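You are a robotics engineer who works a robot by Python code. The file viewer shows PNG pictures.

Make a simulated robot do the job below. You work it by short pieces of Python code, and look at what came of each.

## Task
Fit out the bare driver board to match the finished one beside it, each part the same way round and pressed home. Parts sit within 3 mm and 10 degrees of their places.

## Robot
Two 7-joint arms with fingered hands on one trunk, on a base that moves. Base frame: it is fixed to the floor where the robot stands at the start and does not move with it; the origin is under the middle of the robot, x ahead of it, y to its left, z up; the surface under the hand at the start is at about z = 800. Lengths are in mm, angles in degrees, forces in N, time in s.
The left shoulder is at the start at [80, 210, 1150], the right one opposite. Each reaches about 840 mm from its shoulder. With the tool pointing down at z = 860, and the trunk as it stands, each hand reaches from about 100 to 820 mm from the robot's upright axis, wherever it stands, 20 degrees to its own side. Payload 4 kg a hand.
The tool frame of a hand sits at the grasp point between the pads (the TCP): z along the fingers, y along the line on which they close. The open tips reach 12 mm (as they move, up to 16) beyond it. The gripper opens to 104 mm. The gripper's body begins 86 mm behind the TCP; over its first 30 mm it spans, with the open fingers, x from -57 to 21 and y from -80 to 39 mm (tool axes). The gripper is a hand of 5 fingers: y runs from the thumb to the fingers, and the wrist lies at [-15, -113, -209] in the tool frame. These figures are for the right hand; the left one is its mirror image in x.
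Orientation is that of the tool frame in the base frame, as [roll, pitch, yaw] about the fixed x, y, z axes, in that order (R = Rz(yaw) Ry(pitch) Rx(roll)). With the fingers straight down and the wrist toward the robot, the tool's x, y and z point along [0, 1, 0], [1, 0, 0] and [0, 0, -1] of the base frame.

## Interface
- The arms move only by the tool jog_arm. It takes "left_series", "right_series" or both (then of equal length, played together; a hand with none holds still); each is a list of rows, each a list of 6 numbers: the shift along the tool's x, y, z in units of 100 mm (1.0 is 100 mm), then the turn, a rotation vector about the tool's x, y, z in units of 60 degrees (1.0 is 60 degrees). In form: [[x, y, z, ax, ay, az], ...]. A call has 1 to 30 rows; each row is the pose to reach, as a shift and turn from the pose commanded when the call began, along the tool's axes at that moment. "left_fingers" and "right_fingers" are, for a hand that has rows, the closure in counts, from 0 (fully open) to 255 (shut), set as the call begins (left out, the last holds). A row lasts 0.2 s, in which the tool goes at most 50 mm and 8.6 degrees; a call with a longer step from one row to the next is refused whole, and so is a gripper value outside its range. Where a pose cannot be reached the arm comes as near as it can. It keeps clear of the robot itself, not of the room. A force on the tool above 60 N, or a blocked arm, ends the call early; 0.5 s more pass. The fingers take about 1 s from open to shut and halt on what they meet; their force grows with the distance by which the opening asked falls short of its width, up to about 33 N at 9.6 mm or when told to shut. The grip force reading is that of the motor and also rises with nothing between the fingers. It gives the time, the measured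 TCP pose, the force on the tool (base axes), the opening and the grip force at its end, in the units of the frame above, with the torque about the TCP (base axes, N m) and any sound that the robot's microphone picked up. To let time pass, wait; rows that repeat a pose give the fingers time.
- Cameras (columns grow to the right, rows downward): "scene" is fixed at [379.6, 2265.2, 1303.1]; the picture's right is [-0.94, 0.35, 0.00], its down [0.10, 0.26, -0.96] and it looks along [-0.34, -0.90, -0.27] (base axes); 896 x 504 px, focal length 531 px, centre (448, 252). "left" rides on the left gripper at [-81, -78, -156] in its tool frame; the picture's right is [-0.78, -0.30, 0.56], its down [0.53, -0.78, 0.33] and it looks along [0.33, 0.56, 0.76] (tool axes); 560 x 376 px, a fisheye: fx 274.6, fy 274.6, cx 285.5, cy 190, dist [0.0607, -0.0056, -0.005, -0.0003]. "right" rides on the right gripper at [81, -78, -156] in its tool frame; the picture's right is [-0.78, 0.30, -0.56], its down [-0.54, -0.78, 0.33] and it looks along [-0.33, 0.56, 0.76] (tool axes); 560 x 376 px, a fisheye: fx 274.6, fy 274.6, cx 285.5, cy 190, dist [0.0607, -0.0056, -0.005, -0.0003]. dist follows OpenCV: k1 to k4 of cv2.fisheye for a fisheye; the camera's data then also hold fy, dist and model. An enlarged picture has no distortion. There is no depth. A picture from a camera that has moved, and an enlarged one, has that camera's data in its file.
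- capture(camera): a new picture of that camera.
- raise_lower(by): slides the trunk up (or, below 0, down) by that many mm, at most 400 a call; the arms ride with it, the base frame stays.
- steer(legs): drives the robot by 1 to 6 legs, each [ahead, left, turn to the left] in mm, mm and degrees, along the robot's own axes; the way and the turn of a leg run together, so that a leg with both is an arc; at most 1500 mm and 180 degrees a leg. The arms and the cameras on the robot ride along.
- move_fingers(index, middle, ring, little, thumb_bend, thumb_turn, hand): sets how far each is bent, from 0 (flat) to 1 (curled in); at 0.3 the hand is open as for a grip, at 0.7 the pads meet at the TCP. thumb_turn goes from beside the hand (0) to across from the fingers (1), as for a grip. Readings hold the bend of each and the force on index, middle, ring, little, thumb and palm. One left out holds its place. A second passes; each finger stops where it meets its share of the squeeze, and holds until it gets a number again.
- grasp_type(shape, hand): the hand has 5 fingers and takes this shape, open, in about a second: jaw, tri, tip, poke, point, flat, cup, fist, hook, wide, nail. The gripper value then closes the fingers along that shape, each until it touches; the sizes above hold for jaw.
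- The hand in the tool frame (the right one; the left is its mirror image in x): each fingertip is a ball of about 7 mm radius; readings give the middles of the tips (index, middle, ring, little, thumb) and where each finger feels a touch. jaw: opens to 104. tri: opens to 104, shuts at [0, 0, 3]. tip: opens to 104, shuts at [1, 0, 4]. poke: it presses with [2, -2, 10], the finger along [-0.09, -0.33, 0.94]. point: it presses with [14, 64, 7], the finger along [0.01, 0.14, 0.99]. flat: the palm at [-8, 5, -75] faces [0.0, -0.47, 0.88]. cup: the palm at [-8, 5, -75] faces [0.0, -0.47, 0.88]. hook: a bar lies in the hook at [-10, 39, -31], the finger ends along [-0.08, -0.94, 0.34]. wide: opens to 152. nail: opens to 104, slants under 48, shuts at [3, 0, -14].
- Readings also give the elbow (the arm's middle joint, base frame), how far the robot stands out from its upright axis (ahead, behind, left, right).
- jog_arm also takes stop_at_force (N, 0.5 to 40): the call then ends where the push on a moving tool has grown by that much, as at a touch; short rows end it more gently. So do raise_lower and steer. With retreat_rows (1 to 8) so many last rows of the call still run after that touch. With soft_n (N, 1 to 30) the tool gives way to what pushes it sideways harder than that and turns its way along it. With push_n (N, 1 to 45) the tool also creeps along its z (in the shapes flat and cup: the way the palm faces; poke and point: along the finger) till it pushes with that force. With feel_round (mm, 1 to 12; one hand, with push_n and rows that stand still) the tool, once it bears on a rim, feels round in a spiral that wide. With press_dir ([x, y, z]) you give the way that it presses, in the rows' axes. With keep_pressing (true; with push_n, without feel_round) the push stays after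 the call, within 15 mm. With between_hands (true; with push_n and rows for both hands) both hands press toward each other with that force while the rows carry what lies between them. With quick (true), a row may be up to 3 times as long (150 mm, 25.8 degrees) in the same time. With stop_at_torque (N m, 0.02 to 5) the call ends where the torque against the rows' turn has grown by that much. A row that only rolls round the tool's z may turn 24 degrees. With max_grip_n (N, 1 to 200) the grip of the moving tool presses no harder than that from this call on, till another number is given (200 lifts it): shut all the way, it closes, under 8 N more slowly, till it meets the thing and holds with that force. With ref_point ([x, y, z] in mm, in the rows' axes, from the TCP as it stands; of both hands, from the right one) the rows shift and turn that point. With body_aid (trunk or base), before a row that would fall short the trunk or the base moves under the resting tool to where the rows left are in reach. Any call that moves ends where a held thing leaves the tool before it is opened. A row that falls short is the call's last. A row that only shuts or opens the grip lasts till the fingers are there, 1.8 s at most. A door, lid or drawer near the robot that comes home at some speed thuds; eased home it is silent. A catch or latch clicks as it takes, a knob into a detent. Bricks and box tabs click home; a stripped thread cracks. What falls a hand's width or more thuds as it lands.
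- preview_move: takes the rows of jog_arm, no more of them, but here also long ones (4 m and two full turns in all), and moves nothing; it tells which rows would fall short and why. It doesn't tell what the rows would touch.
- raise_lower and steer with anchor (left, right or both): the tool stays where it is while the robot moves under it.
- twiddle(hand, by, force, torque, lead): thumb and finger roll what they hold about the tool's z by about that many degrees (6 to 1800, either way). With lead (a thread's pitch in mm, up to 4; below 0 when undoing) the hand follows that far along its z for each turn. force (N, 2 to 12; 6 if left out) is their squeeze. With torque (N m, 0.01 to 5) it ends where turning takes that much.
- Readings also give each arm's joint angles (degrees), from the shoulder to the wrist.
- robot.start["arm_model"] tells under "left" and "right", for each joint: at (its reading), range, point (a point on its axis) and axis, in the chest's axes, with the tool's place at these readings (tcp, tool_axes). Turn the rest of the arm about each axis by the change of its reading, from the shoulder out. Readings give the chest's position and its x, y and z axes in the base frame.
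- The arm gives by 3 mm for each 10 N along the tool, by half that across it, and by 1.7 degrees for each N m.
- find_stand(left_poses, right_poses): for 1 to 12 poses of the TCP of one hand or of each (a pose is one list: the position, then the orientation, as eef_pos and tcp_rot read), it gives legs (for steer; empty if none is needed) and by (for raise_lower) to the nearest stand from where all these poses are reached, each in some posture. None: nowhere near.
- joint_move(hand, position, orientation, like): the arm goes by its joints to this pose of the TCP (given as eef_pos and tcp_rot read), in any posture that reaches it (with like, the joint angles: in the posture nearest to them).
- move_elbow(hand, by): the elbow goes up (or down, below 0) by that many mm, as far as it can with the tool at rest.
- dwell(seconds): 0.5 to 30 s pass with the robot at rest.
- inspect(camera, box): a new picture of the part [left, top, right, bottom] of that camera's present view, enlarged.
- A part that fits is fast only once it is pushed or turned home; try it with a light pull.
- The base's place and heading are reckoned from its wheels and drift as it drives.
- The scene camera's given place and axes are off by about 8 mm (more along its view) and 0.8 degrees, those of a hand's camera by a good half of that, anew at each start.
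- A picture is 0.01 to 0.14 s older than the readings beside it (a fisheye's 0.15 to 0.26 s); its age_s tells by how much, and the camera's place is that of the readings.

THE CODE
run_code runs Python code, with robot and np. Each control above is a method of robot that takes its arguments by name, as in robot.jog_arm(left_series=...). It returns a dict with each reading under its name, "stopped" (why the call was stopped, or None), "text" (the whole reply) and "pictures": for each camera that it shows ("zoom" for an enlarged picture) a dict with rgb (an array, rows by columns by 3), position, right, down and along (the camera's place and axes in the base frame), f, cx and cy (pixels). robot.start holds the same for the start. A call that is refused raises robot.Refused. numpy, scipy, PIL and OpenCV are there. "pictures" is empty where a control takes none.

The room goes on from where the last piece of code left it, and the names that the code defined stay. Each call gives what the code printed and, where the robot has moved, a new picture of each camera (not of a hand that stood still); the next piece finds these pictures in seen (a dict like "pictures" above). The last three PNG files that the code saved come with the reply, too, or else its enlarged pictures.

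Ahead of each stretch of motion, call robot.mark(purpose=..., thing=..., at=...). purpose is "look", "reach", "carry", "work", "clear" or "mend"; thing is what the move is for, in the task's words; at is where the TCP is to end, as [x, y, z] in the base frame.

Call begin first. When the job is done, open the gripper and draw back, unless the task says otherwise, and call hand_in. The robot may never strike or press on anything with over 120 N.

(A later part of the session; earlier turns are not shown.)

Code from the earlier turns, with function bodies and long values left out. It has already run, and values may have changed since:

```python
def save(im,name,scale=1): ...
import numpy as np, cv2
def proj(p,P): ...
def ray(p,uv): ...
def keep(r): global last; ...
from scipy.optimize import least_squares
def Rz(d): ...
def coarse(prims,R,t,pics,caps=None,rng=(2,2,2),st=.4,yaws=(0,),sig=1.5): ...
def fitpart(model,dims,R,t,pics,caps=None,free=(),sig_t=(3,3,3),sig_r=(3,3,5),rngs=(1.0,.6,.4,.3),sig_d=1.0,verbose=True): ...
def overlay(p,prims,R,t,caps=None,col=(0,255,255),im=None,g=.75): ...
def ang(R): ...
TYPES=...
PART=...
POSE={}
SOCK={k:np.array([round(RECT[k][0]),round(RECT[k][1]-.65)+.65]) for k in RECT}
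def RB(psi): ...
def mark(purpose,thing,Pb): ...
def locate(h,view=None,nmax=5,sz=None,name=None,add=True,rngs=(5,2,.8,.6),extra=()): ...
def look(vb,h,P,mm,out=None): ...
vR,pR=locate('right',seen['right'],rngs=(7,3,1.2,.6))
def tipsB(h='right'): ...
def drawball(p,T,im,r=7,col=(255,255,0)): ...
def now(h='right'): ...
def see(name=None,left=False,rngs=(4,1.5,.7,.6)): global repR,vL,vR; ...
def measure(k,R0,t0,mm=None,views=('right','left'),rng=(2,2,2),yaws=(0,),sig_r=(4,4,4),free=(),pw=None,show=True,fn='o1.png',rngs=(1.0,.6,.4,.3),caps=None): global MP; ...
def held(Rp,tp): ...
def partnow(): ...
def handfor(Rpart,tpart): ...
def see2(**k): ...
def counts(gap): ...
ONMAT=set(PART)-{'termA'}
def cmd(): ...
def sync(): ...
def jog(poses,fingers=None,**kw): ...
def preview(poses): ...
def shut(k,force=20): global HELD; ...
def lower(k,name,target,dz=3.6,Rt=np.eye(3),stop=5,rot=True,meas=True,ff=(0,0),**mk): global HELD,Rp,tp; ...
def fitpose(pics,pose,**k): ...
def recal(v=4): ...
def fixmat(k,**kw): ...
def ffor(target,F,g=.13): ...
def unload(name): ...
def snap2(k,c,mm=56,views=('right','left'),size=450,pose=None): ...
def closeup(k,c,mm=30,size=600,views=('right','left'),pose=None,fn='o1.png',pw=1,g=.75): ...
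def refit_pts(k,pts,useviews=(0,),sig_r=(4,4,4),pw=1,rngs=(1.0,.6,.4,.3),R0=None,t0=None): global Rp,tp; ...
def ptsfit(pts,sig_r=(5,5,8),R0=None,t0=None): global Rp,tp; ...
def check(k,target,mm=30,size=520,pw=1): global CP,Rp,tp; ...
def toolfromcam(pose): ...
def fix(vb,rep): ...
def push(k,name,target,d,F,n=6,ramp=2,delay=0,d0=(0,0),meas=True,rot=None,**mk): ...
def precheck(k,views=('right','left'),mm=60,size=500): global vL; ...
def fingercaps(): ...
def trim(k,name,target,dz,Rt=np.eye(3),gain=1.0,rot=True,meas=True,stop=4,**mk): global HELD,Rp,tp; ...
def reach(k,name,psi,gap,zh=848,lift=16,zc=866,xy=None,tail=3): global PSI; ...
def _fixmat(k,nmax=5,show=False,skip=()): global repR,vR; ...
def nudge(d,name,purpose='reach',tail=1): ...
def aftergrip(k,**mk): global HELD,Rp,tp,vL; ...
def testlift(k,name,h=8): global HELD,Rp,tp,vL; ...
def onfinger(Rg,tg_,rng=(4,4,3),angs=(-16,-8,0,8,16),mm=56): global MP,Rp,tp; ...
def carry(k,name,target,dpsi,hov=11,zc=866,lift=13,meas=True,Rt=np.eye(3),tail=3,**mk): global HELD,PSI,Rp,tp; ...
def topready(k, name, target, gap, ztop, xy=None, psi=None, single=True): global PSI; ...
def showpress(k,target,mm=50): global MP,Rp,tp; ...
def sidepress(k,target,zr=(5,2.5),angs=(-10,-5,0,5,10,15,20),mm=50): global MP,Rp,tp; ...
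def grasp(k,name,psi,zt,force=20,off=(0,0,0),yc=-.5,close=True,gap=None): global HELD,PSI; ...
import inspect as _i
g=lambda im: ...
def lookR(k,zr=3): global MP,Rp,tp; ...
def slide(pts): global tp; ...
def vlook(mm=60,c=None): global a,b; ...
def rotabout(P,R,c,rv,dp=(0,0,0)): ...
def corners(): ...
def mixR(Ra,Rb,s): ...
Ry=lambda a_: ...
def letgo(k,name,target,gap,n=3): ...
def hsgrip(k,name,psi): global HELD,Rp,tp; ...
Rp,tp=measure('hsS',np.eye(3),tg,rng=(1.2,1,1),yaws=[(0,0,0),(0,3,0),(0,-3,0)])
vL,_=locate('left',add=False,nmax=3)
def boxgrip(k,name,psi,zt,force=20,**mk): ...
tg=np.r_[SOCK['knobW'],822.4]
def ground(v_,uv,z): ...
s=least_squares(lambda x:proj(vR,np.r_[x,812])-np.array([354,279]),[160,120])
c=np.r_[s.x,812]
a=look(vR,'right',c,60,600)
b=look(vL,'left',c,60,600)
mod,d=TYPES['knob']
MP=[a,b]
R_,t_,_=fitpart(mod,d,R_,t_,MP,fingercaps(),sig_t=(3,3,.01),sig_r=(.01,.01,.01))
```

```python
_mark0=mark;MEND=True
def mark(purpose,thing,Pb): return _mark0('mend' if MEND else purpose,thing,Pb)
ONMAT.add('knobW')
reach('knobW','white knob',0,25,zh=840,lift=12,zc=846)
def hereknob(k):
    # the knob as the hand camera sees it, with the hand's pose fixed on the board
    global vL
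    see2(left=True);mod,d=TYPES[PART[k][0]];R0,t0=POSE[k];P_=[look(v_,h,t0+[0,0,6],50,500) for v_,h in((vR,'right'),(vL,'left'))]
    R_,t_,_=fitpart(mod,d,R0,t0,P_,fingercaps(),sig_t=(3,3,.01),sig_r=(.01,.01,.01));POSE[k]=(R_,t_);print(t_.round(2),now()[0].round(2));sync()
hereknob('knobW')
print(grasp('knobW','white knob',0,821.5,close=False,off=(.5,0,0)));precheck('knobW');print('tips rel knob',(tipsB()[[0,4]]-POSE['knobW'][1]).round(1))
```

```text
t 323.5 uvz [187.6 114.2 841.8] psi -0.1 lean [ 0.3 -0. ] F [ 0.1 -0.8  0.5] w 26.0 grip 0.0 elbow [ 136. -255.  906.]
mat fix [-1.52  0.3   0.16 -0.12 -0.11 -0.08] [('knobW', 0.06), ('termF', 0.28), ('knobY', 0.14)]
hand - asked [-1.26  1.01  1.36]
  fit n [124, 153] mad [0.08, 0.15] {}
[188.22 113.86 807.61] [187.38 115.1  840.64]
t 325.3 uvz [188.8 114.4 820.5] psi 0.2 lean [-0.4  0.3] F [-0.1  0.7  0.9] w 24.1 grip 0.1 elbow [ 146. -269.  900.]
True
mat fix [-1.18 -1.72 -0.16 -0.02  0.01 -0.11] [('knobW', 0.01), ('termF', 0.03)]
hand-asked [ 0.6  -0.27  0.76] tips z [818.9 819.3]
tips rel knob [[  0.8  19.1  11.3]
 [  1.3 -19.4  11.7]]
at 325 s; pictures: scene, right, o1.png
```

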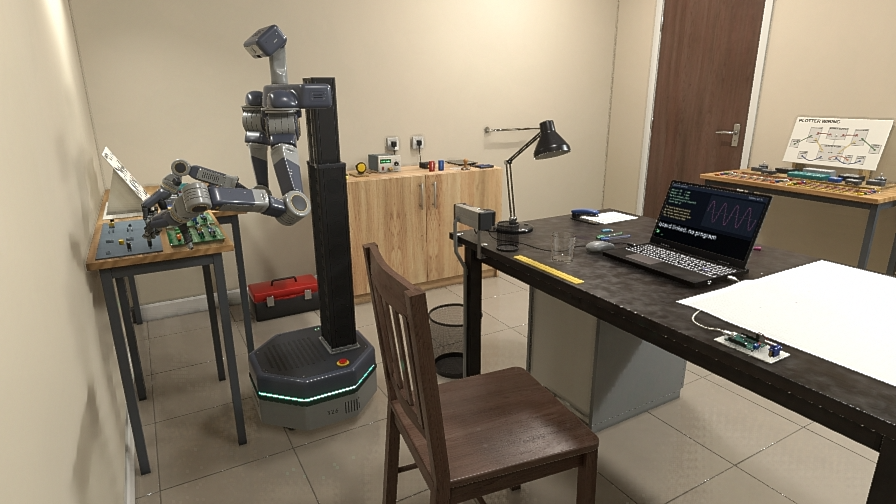

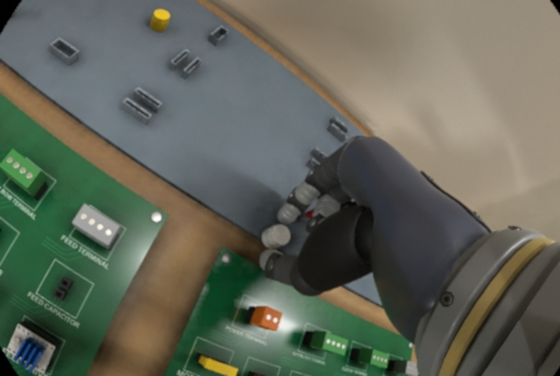

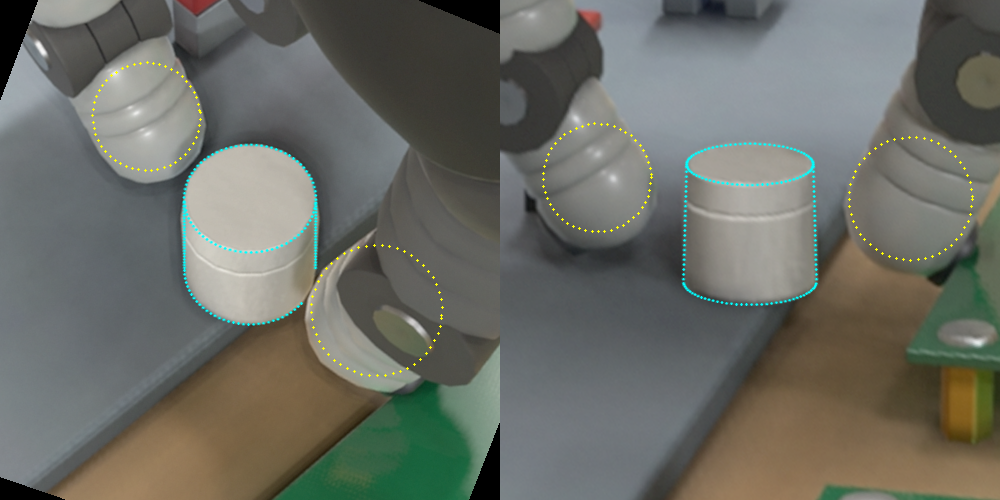

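```python
hereknob('knobW');print('tips rel knob',(tipsB()[[0,4]]-POSE['knobW'][1]).round(1),last['right_fingertips'][0],last['right_fingertips'][4])
def showtips(k,mm=56):
    mod,d=TYPES[PART[k][0]];ims=[]
    for v_,h in((vR,'right'),(vL,'left')):
        p=look(v_,h,POSE[k][1]+[0,0,8],mm,560);im=overlay(p,mod(d),*POSE[k],fingercaps());drawball(p,tipsB()[0],im,6.9);drawball(p,tipsB()[4],im,7.6);ims.append(im)
    save(np.hstack(ims),'o1.png')
showtips('knobW')
```

```text
fit n [158, 160] mad [0.09, 0.13] {}
[188.25 113.86 807.62] [189.53 114.2  821.96]
tips rel knob [[  1.   19.2  11. ]
 [  1.5 -19.3  11.4]] [0.2, 18.9, 3.4] [-0.1, -19.6, 2.9]
at 325 s; pictures: o1.png
```

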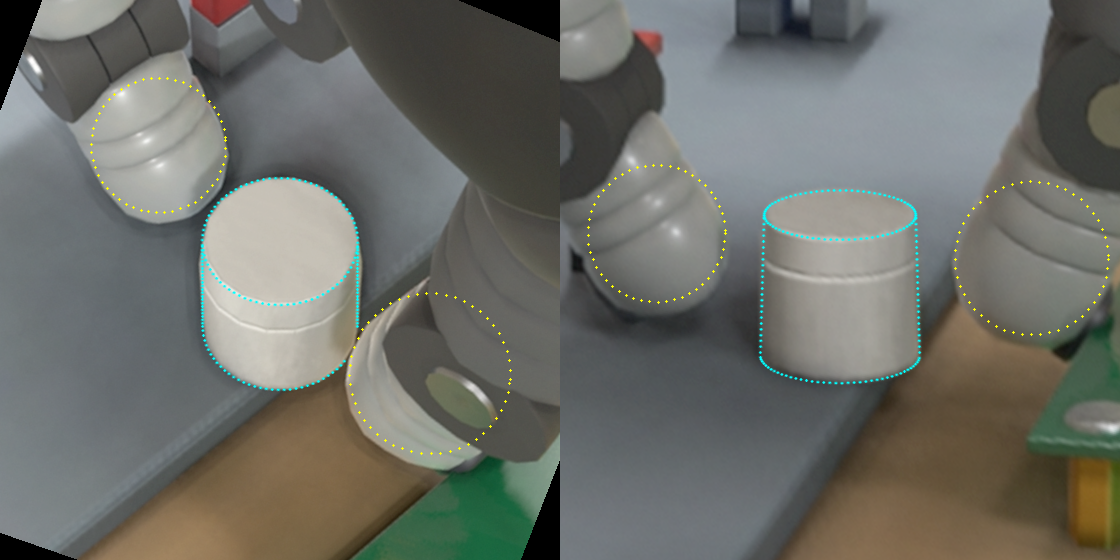

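```python
P,R=cmd();P1=P+[-1,0,-.4];mark('reach','white knob',P1);jog([(P1,R)]*2)
print(shut('knobW',7));see2(left=True);sync()
Rp,tp=measure('knobW',np.eye(3),POSE['knobW'][1]+[0,0,.5],sig_r=(4,4,.01));HELD=held(Rp,tp);print('in hand',HELD[1].round(2),'tips in part',((tipsB()[[0,4]]-tp)@Rp).round(1))
```

```text
t 326.2 uvz [189.3 114.1 822.1] psi 0.3 lean [-0.2  0.1] F [0.7 1.4 1.3] w 23.4 grip 0.2 elbow [ 146. -269.  900.]
t 327.5 uvz [189.9 114.  822.5] psi 0.3 lean [-0.3  0.1] F [-0.2 -0.1  0.3] w 13.9 grip 7.1 elbow [ 147. -269.  902.]
touch [[-0.2, 7.4, 3.3], None, None, None, [0.9, -7.6, 3.6]] tips [0.4, 11.7, 4.1] [0.7, -13.0, 3.0]
True
  fit n [105, 105] mad [0.09, 0.09] {}
knobW at [187.74 112.84 808.79] yaw,lean [-0.01  0.69  1.62] vs guess [-0.51 -1.02  0.67]
in hand [ 1.04 -0.77 12.6 ] tips in part [[  0.5  12.2   8.9]
 [  0.3 -12.5   9.2]]
at 327 s; pictures: scene, right, o1.png
```

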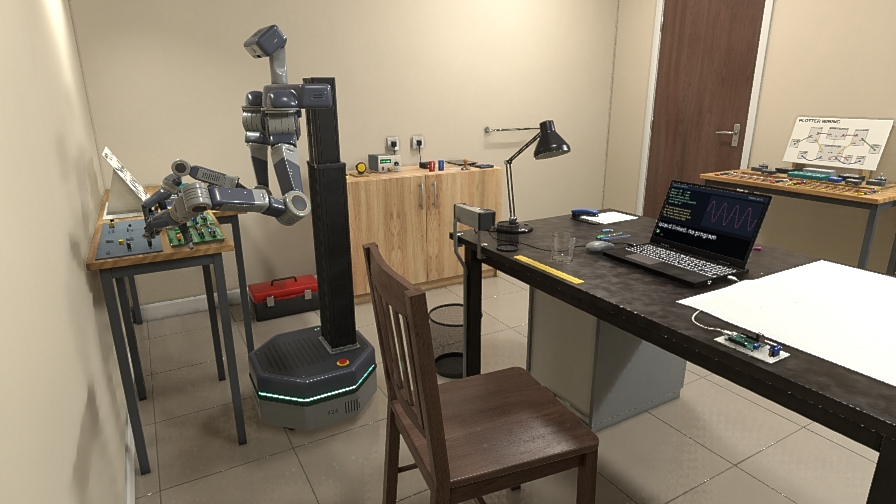

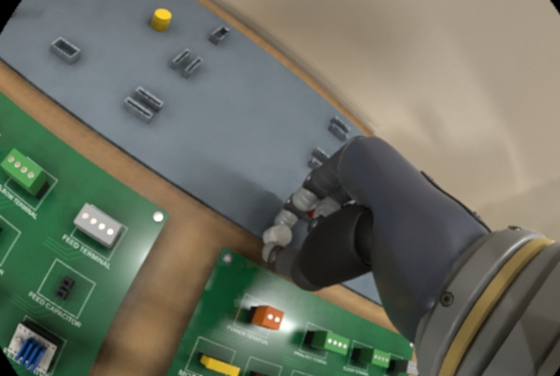

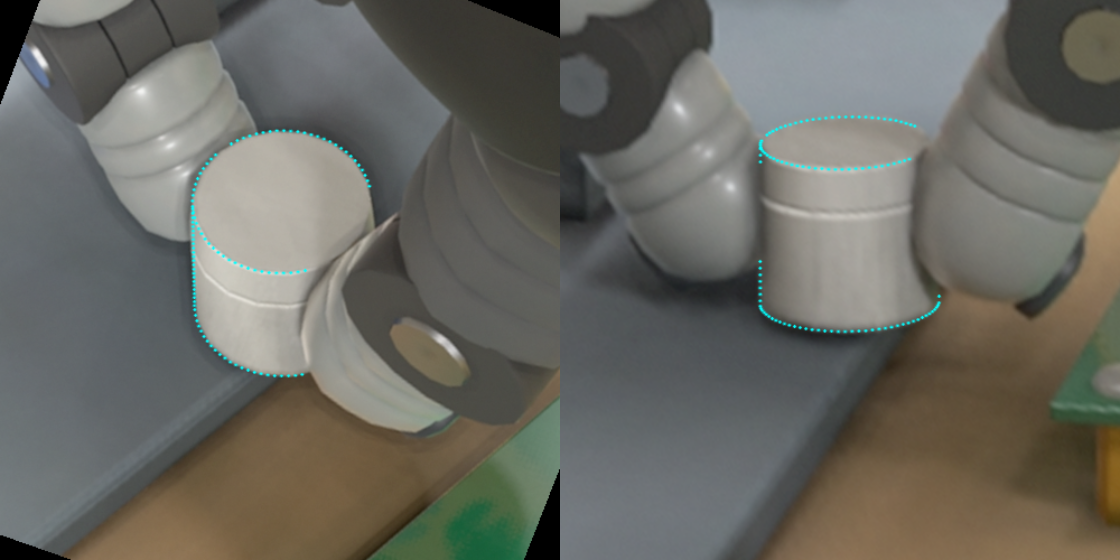

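```python
MEND=False;RK=Rz(-22)
carry('knobW','white knob',tg,-22,hov=14,zc=870,lift=16,Rt=RK,sig_r=(4,4,.01));print('tips in part',((tipsB()[[0,4]]-tp)@Rp).round(1))
```

```text
t 330.4 uvz [ 88.1 -57.3 849.1] psi -21.7 lean [1.2 1.2] F [ 0.6  0.2 -1. ] w 13.9 grip 6.8 elbow [ 264. -326.  896.]
  fit n [108, 118] mad [0.06, 0.05] {}
knobW at [ 88.6  -56.59 836.52] yaw,lean [-22.04  -1.85   0.13] vs guess [-0.04 -0.03  0.13]
error to socket [ 0.6  -0.24 14.12] hand-asked [ 0.63 -0.18 -0.01] in hand [ 1.07 -0.81 12.47]
tips in part [[  0.8  12.4   8.6]
 [  1.6 -12.5  10.1]]
at 330 s; pictures: scene, right, o1.png
```

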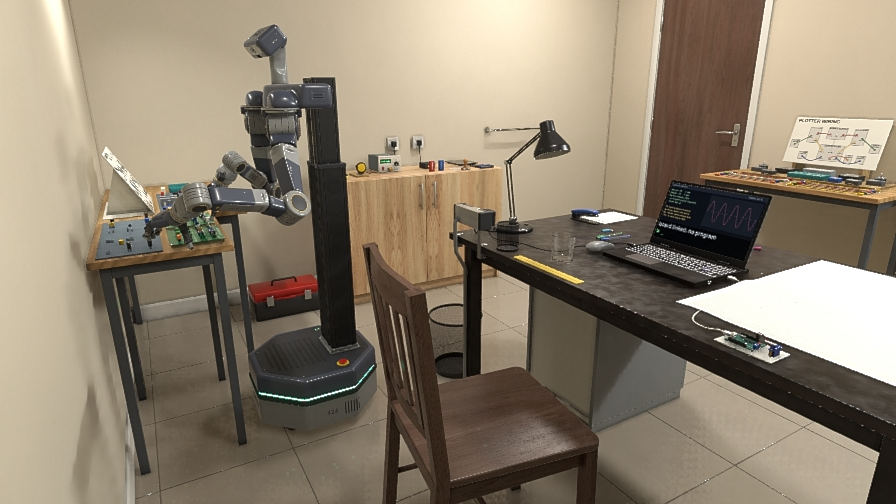

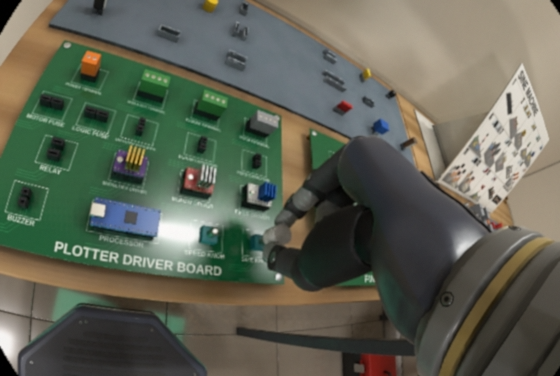

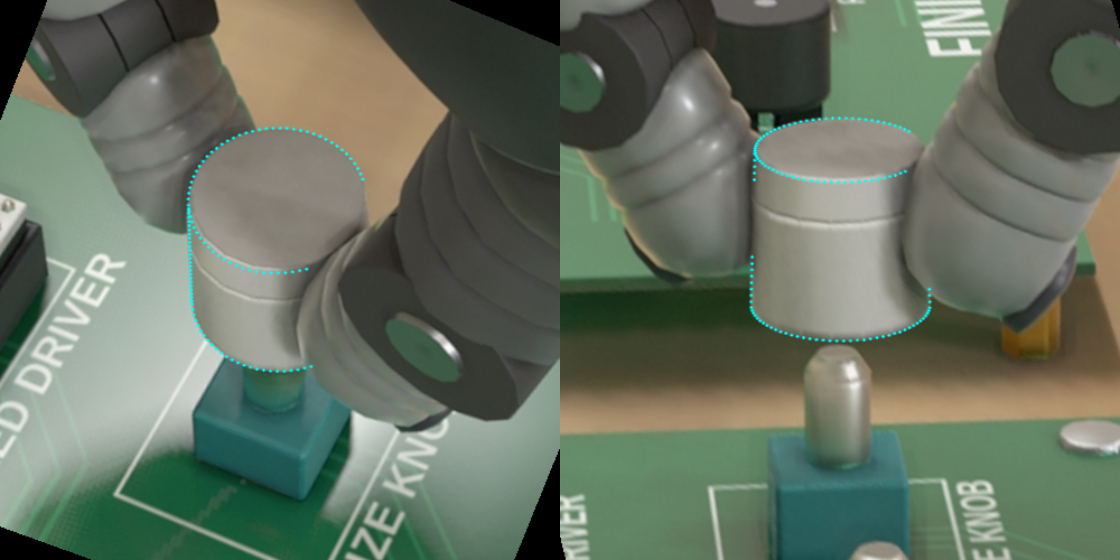

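```python
def feed(k,name,target,depth,stop,step=1.8,Rt=None,zr=(5,5),**mk):
    global HELD,Rp,tp
    sync();HELD=held(Rp,tp);P0,R0=cmd();Pe,Re=handfor(Rp if Rt is None else Rt,np.r_[target[:2],tp[2]]);ff=np.r_[ffor(target,stop*.7,.11),0];n=int(np.ceil(depth/step))
    ps=[(Pe-[0,0,.5],Re)]+[(Pe-[0,0,depth*(i+1)/n]+ff*(i+1)/n,Re) for i in range(n)];ps+=[ps[-1]]*2
    mark('work',name,Pe-[0,0,tp[2]-target[2]]);jog(ps,stop_at_force=stop);print(last.get('right_mean force'))
    see2(left=True);Rg,t_=partnow();Rp,tp=measure(k,Rg,np.r_[target[:2],t_[2]+.8],rng=(.9,.9,2.4),**mk);print('error',(tp-target).round(2),'tips in part',((tipsB()[[0,4]]-tp)@Rp).round(1))
feed('knobW','white knob',tg,14.5,5,Rt=RK,sig_r=(4,4,.01))
```

```text
t 333.0 uvz [ 88.8 -55.6 833.1] psi -21.8 lean [-0.4  1.7] F [-0.3  0.3  0.4] w 14.0 grip 7.2 elbow [ 279. -325.  898.]
[0.04, -0.04, 0.45]
  fit n [110, 115] mad [0.07, 0.06] {}
knobW at [ 87.78 -56.38 822.11] yaw,lean [-22.01  -0.28   0.03] vs guess [-0.22 -0.03 -0.67]
error [-0.22 -0.03 -0.29] tips in part [[  0.8  12.2   8.5]
 [  1.7 -12.6   9.9]]
at 333 s; pictures: scene, right, o1.png
```

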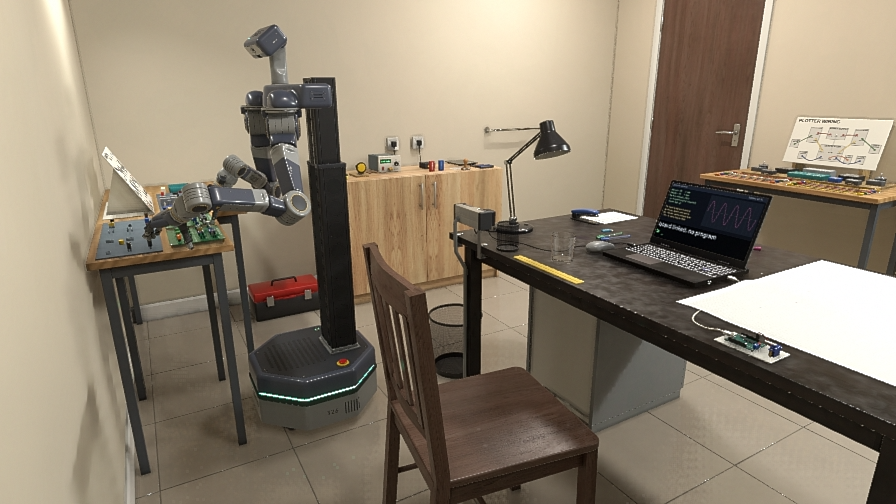

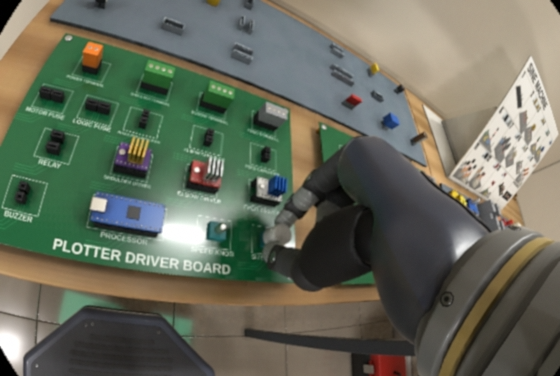

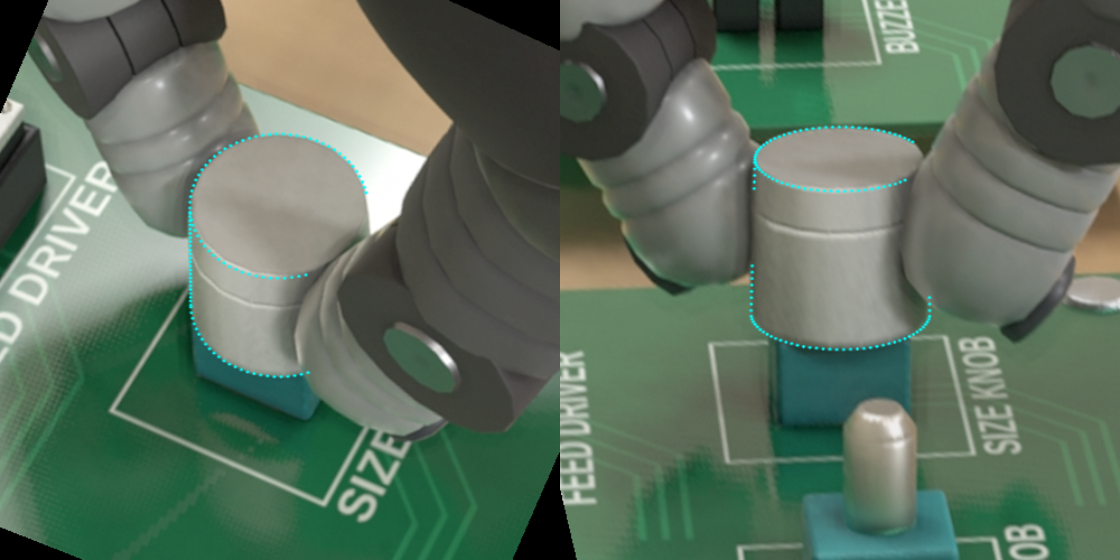

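```python
sync();push('knobW','white knob',tg,ffor(tg,6,.11),6,n=7,ramp=3,meas=False)
see2(left=True);Rp,tp=measure('knobW',RK,tg,rng=(.6,.6,1.5),sig_r=(4,4,.01));print('error',(tp-tg).round(2),'tips in part',((tipsB()[[0,4]]-tp)@Rp).round(1))
mod,d=TYPES['knob'];ims=[]
for k_ in ('knobY','knobW'):
    t_=np.r_[np.array(SOCK[k_])+[270,0],822.1];q=look(vL,'left',t_+[0,0,4],40,500);ims.append(overlay(q,mod(d),np.eye(3),t_,[]))
save(np.hstack(ims),'o2.png')
```

```text
t 334.6 uvz [ 89.2 -56.6 832.2] psi -21.8 lean [-0.4  1.7] F [-0.7  0.9  5.1] w 14.4 grip 7.1 elbow [ 283. -327.  900.]
   !! ['heard: snap']
mean F [-0.7  1.6  5.2]
  fit n [117, 127] mad [0.06, 0.06] {}
knobW at [ 87.86 -56.34 822.16] yaw,lean [-2.2e+01 -4.1e-01  1.0e-02] vs guess [-0.14  0.01 -0.24]
error [-0.14  0.01 -0.24] tips in part [[  0.5  13.    6.5]
 [  1.9 -13.    8.3]]
at 335 s; pictures: scene, o1.png, o2.png
```

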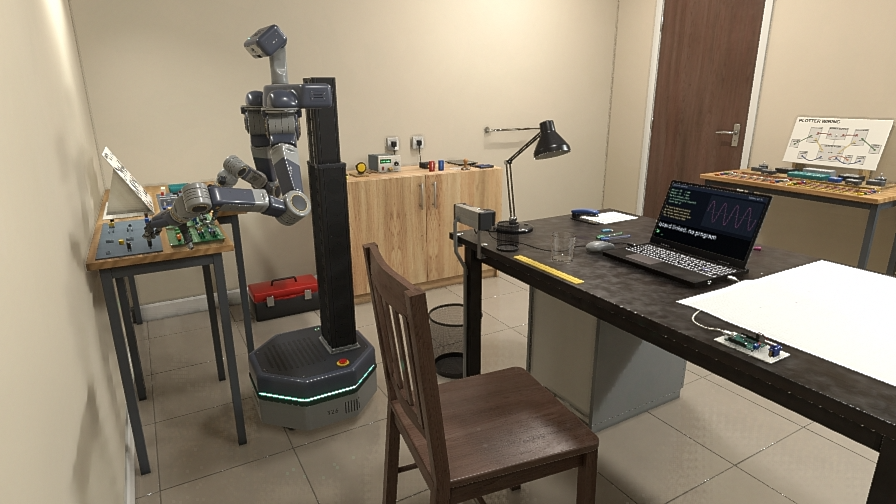

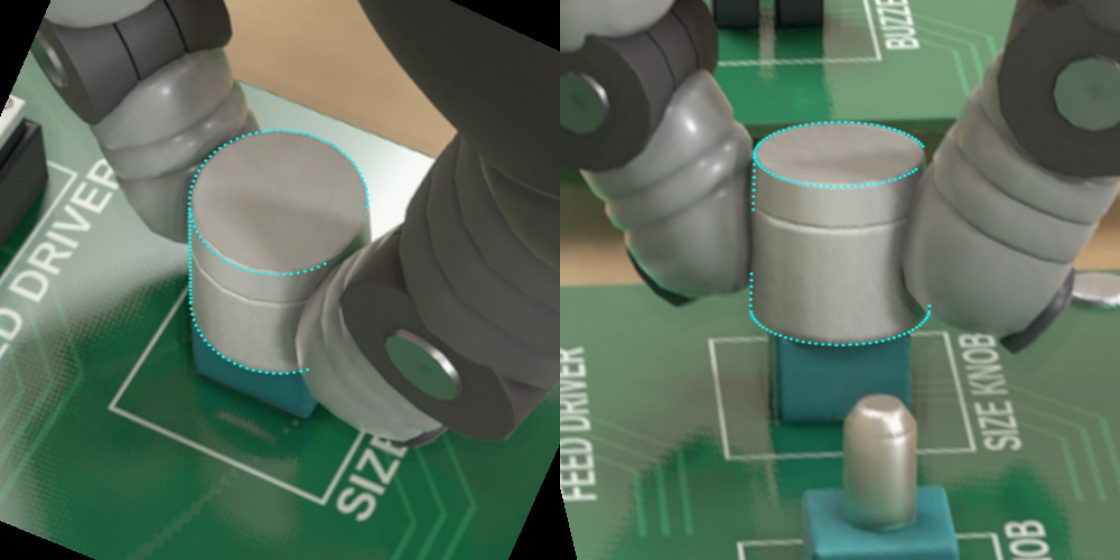

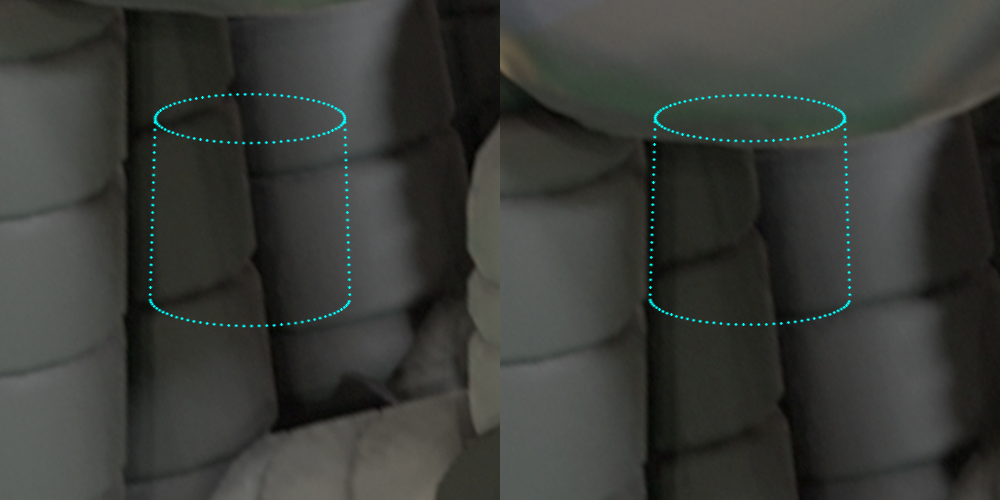

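```python
letgo('knobW','white knob',np.r_[tg[:2],822.2],23,3)
reach('knobY','yellow knob',-22,24,zh=840,lift=18,zc=866)
OFFX=lambda psi:-RB(psi)@[.4,0,0]
print(grasp('knobY','yellow knob',-22,821.6,close=False,off=OFFX(-22)));precheck('knobY');print('tips rel knob (tool axes)',((tipsB()[[0,4]]-POSE['knobY'][1])@RB(-22)).round(1))
```

```text
t 335.7 uvz [ 89.6 -57.3 834.8] psi -21.6 lean [-0.3  1.5] F [-0.3 -0.1  0.6] w 21.5 grip 0.1 elbow [ 279. -329.  898.]
t 338.8 uvz [  8.6 227.9 841.4] psi -22.1 lean [-0.4 -0.1] F [-0.9 -1.4 -0.3] w 24.1 grip 0.2 elbow [  55. -166.  978.]
mat fix [-1.1  -0.52  1.39 -0.    0.    0.02] [('knobY', 0.01), ('capA', 0.03)]
hand - asked [ 0.55 -0.98 -0.96]
t 340.1 uvz [  6.6 229.3 820.3] psi -21.7 lean [0.2 0.1] F [-0.1  0.5  0. ] w 24.1 grip 0.0 elbow [  56. -168.  975.]
True
mat fix [-0.03 -0.89 -0.27 -0.01  0.   -0.09] [('knobY', 0.01), ('capA', 0.02)]
hand-asked [-0.77  0.93 -0.02] tips z [817.5 818.7]
tips rel knob (tool axes) [[  0.6  19.4  -9.9]
 [  1.  -18.5 -11.1]]
at 340 s; pictures: scene, right, o1.png
```

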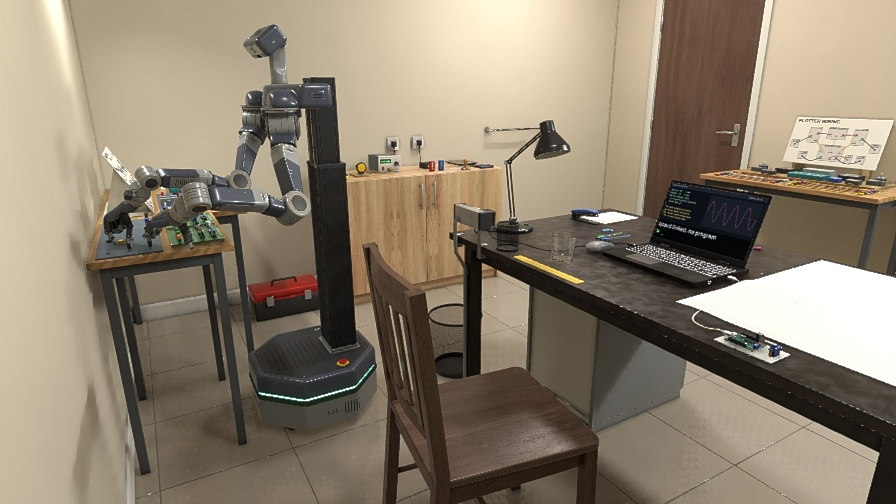

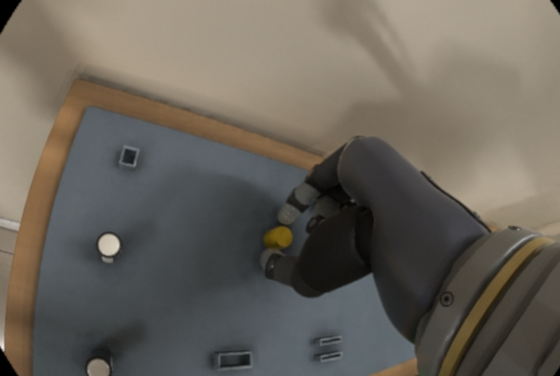

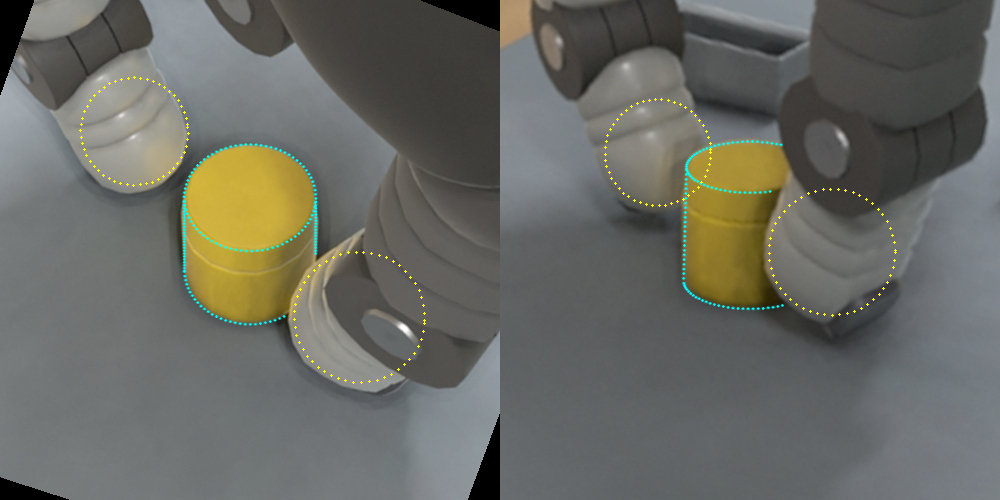

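```python
sync();P,R=cmd();P1=P-R@[1.0,.3,0];mark('reach','yellow knob',P1);jog([(P1,R)])
print(shut('knobY',7));aftergrip('knobY',sig_r=(3,3,.01),rng=(1.5,1.5,1.2));print('tips in part',((tipsB()[[0,4]]-tp)@Rp).round(1))
tg=np.r_[SOCK['knobY'],822.2]
if last['right_gripper_width']>11 and np.abs(ang(Rp)[1:]).max()<7: carry('knobY','yellow knob',tg,0,hov=14,zc=870,lift=16,sig_r=(4,4,.01))
```

```text
t 340.6 uvz [  8.1 228.8 821.1] psi -21.8 lean [0.3 0.2] F [-0.2  0.1  0.6] w 24.1 grip 0.0 elbow [  57. -170.  973.]
t 341.9 uvz [  7.9 228.8 821.2] psi -21.8 lean [0.3 0.2] F [-1.1  0.2 -0. ] w 11.0 grip 3.1 elbow [  57. -170.  973.]
touch [[2.3, 6.3, 4.6], None, None, None, [1.3, -8.8, 2.9]] tips [0.2, 11.0, 4.7] [-0.3, -14.2, 3.0]
False
mat fix [-0.71 -0.86 -0.09 -0.01  0.01  0.01] [('capA', 0.01)]
  fit n [116, 90] mad [0.1, 0.07] {}
knobY at [  4.65 228.39 808.6 ] yaw,lean [-0.02  0.83  2.27] vs guess [-2.18 -0.35  0.2 ]
in hand [ 2.68 -2.28 12.4 ]
tips in part [[  7.1  11.1   8.3]
 [ -1.8 -12.6   8.9]]
at 342 s; pictures: scene, right, o2.png
```

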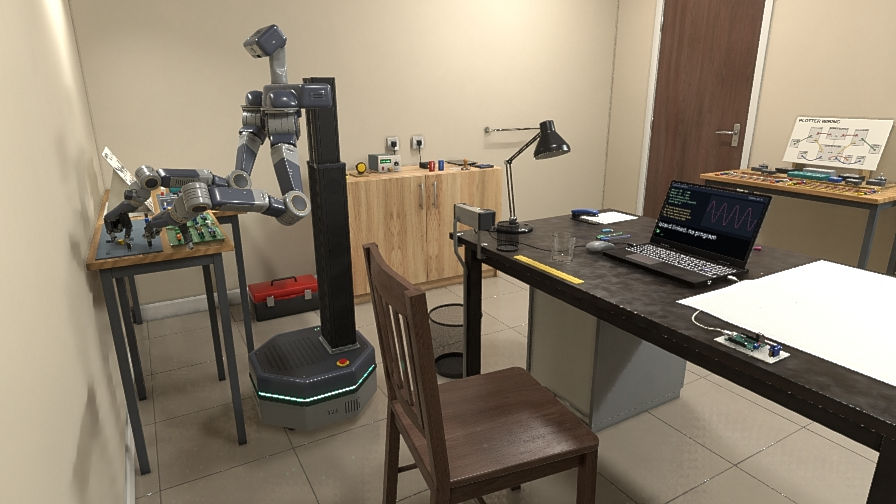

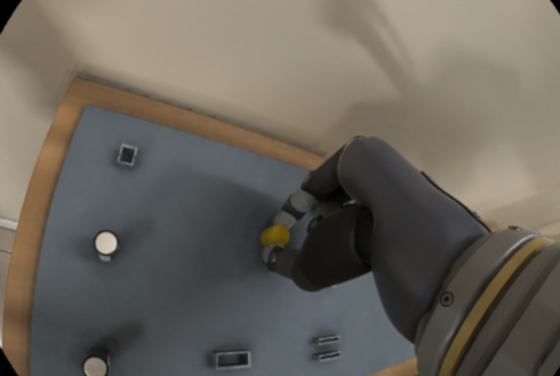

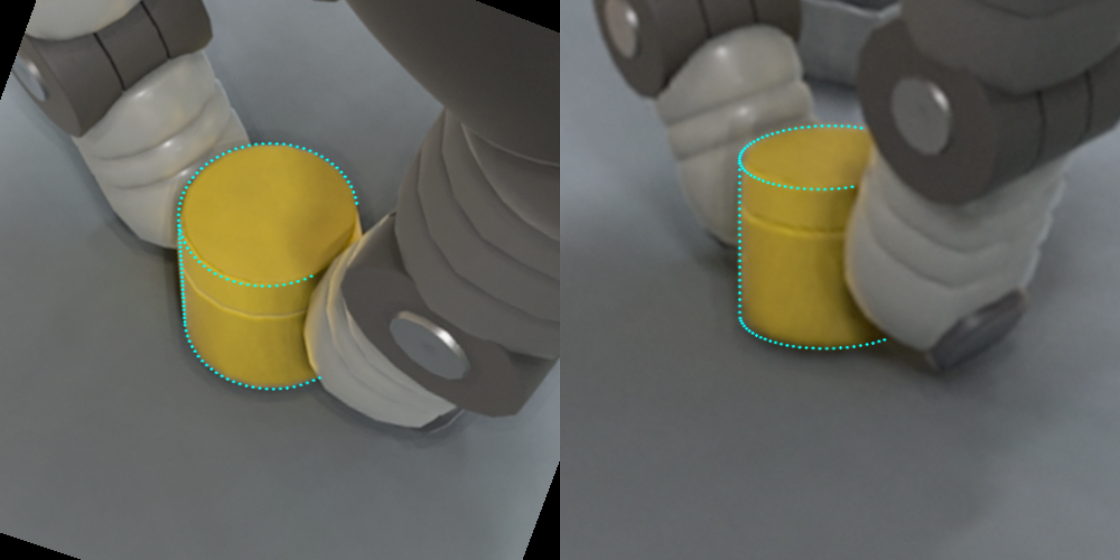

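```python
MEND=True;sync();P,R=cmd();P1=P+R@[2.5,-1,0];mark('reach','yellow knob',P1);jog([(P,R),(P1,R),(P1,R),(P1,R),(P1,R)],counts(22))
def centre(k,zc=6):
    # part and tips measured in the same pictures: offset of the pinch line in tool axes
    global vL,Rp,tp
    vL,_=locate('left',add=False,nmax=3);_fixmat(None,skip=(k,));sync();mod,d=TYPES[PART[k][0]];R0,t0=POSE[k]
    P_=[look(v_,h,t0+[0,0,zc],50,500) for v_,h in((vR,'right'),(vL,'left'))];cp=fingercaps()
    R_,t_=coarse(mod(d),R0,t0,P_[:1],cp,rng=(3,3,0));R_,t_,_=fitpart(mod,d,R_,t_,P_[:1],cp,sig_t=(3,3,.01),sig_r=(.01,.01,.01));POSE[k]=(R_,t_)
    o=(tipsB()[[0,4]]-t_)@now()[1];print(t_.round(2),'tips rel part (tool axes)',o.round(1),'tips',last['right_fingertips'][0],last['right_fingertips'][4]);showtips(k);return o
POSE['knobY']=(np.eye(3),np.r_[tp[:2],807.6]);o=centre('knobY')
```

```text
t 343.7 uvz [  3.9 230.9 823.1] psi -21.8 lean [0.3 0.1] F [0.2 1.3 0.9] w 23.6 grip 0.0 elbow [  55. -169.  974.]
mat fix [-0.97 -0.37 -0.03 -0.    0.01  0.01] [('capA', 0.01)]
  fit n [134] mad [0.07] {}
[  6.55 229.06 807.6 ] tips rel part (tool axes) [[  1.9  18.4 -11.9]
 [  2.2 -17.3 -14.7]] tips [-0.2, 17.8, 4.3] [0.1, -17.9, 1.5]
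at 344 s; pictures: scene, right, o1.png
```

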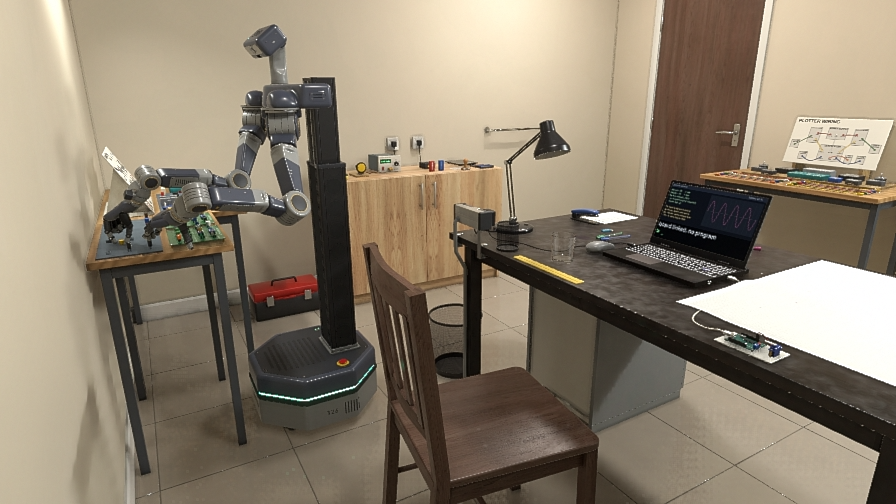

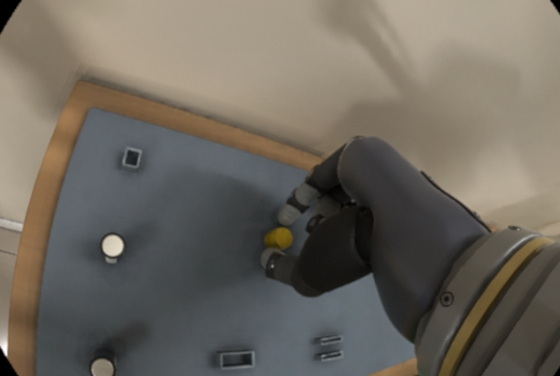

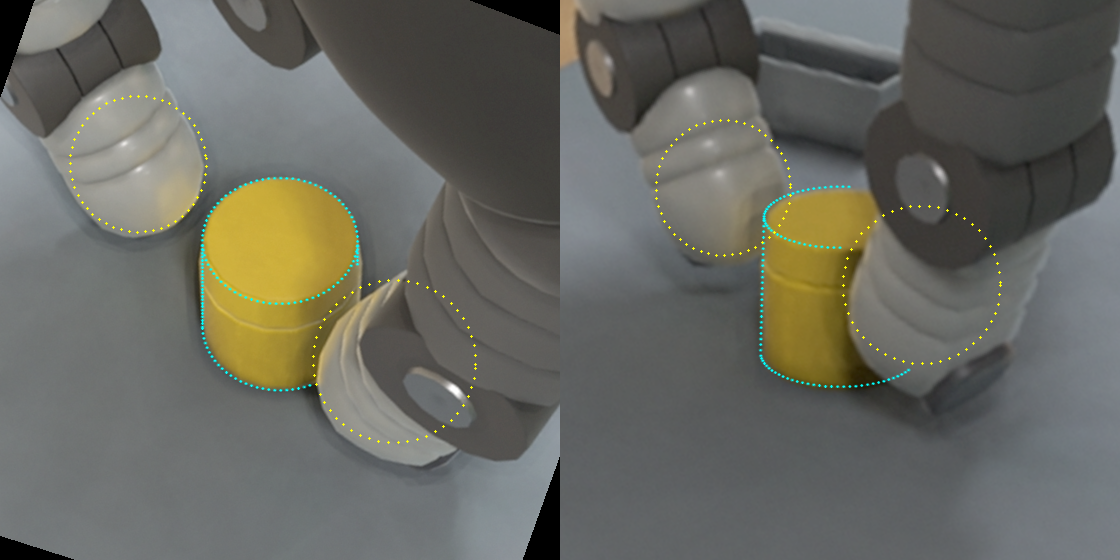

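```python
P,R=cmd();P1=P+R@[-2.1,-.6,2.0];mark('reach','yellow knob',P1);jog([(P1,R)]*4);o=centre('knobY')
```

```text
t 344.6 uvz [  6.4 228.3 822.4] psi -21.6 lean [0.3 0.1] F [-0.2  0.6  0.4] w 23.6 grip 0.0 elbow [  58. -172.  975.]
mat fix [-0.01 -0.8  -0.12 -0.01  0.    0.  ] [('capA', 0.01)]
  fit n [143] mad [0.07] {}
[  6.38 228.32 807.6 ] tips rel part (tool axes) [[  0.1  17.7  -9.6]
 [  0.4 -18.  -12.4]] tips [-0.2, 17.8, 4.3] [0.1, -17.9, 1.5]
at 345 s; pictures: scene, o1.png
```

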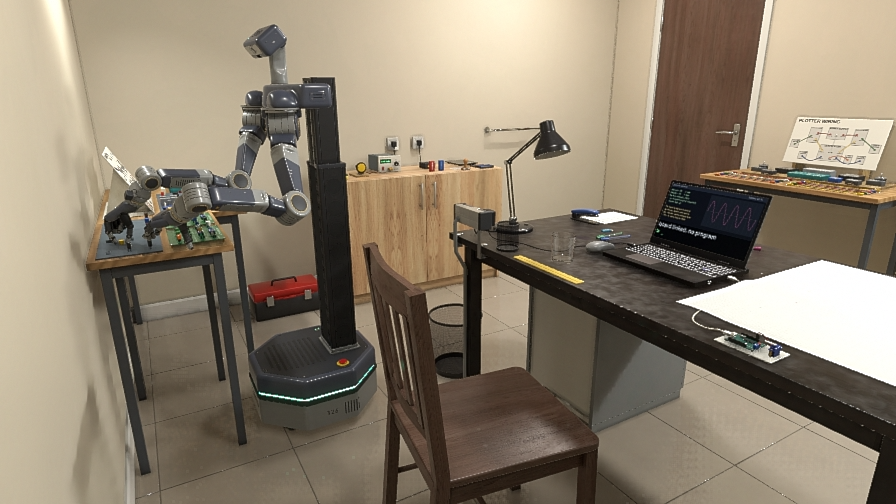

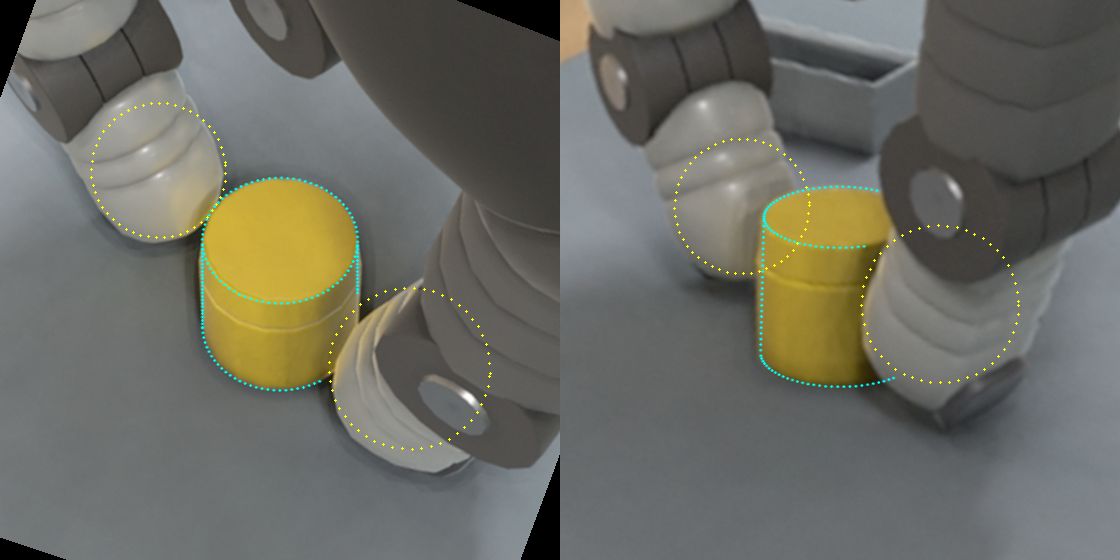

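```python
ok=shut('knobY',7);aftergrip('knobY',sig_r=(3,3,.01),rng=(1.5,1.5,1.2));MEND=False
if ok and abs(HELD[1][0]-.5)<1.6: carry('knobY','yellow knob',tg,0,hov=14,zc=870,lift=16,sig_r=(4,4,.01))
```

```text
t 345.9 uvz [  6.5 228.2 821.8] psi -21.8 lean [0.3 0.1] F [ 0.4 -0.4 -0.4] w 14.9 grip 3.0 elbow [  58. -172.  975.]
touch [[0.9, 5.7, 2.5], None, None, None, [-1.2, -9.1, 2.8]] tips [0.7, 11.2, 3.1] [0.0, -14.2, 2.4]
mat fix [-0.57  0.03  0.03  0.    0.01  0.  ] [('capA', 0.01)]
  fit n [96, 80] mad [0.06, 0.11] {}
knobY at [  6.85 227.56 808.02] yaw,lean [-0.    0.64  0.37] vs guess [ 0.47 -0.76 -0.38]
in hand [-0.44 -1.18 14.3 ]
at 346 s; pictures: scene, right, o2.png
```

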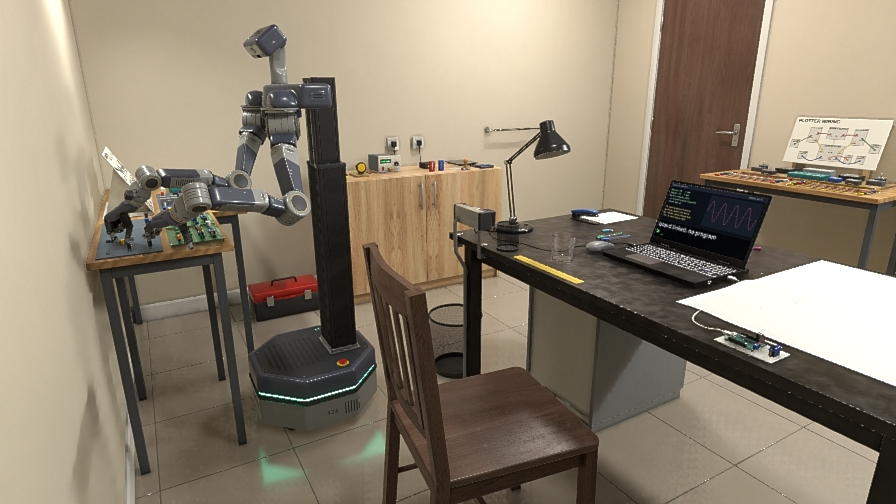

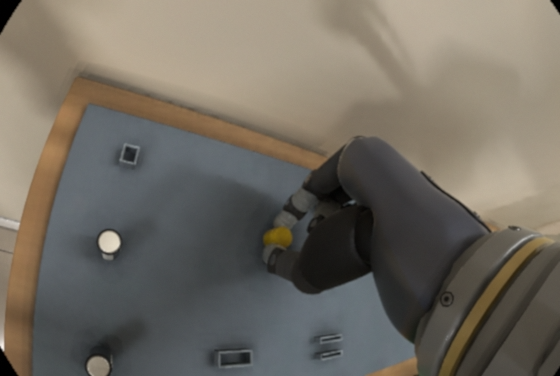

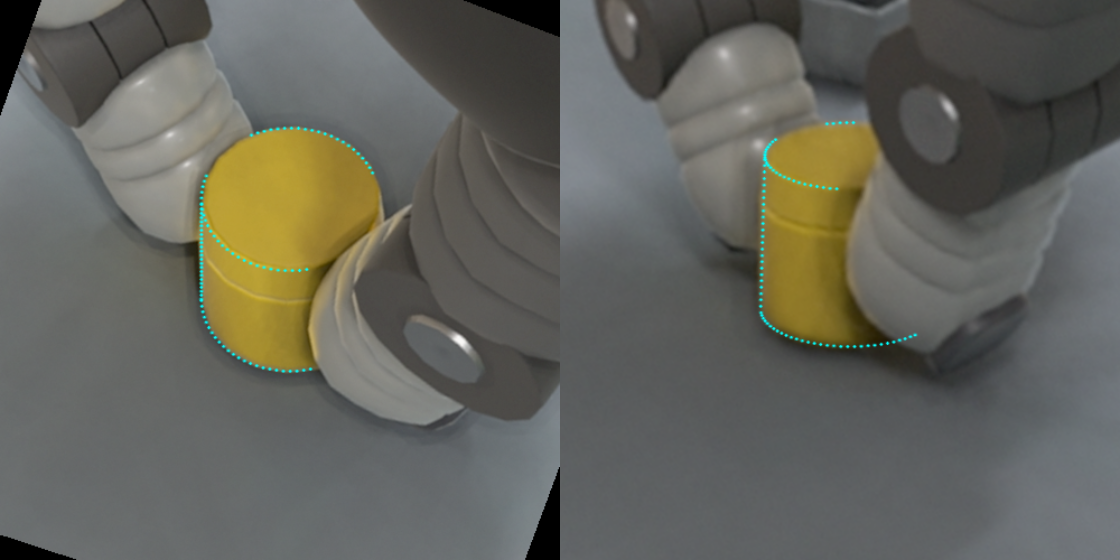

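```python
carry('knobY','yellow knob',tg,0,hov=14,zc=870,lift=16,sig_r=(4,4,.01));print(last.get('right_touch'),last['right_finger forces'])
```

```text
t 349.5 uvz [ 43.3 -55.3 848.1] psi -21.6 lean [1.1 0.1] F [-0.2 -0.6  0.9] w 12.7 grip 2.7 elbow [ 216. -318.  892.]
  fit n [108, 116] mad [0.11, 0.06] {}
knobY at [ 43.03 -57.2  833.92] yaw,lean [-0.01  1.23  1.74] vs guess [-1.18 -0.41  0.15]
error to socket [-1.97 -0.85 11.72] hand-asked [-0.81 -0.44 -2.43] in hand [ 0.5  -1.99 14.12]
[[0.3, 6.6, 3.8], None, None, None, [0.1, -9.5, 3.5]] [3.2, 0.1, 0.0, 0.0, 3.2, 0.0]
at 349 s; pictures: scene, right, o1.png
```

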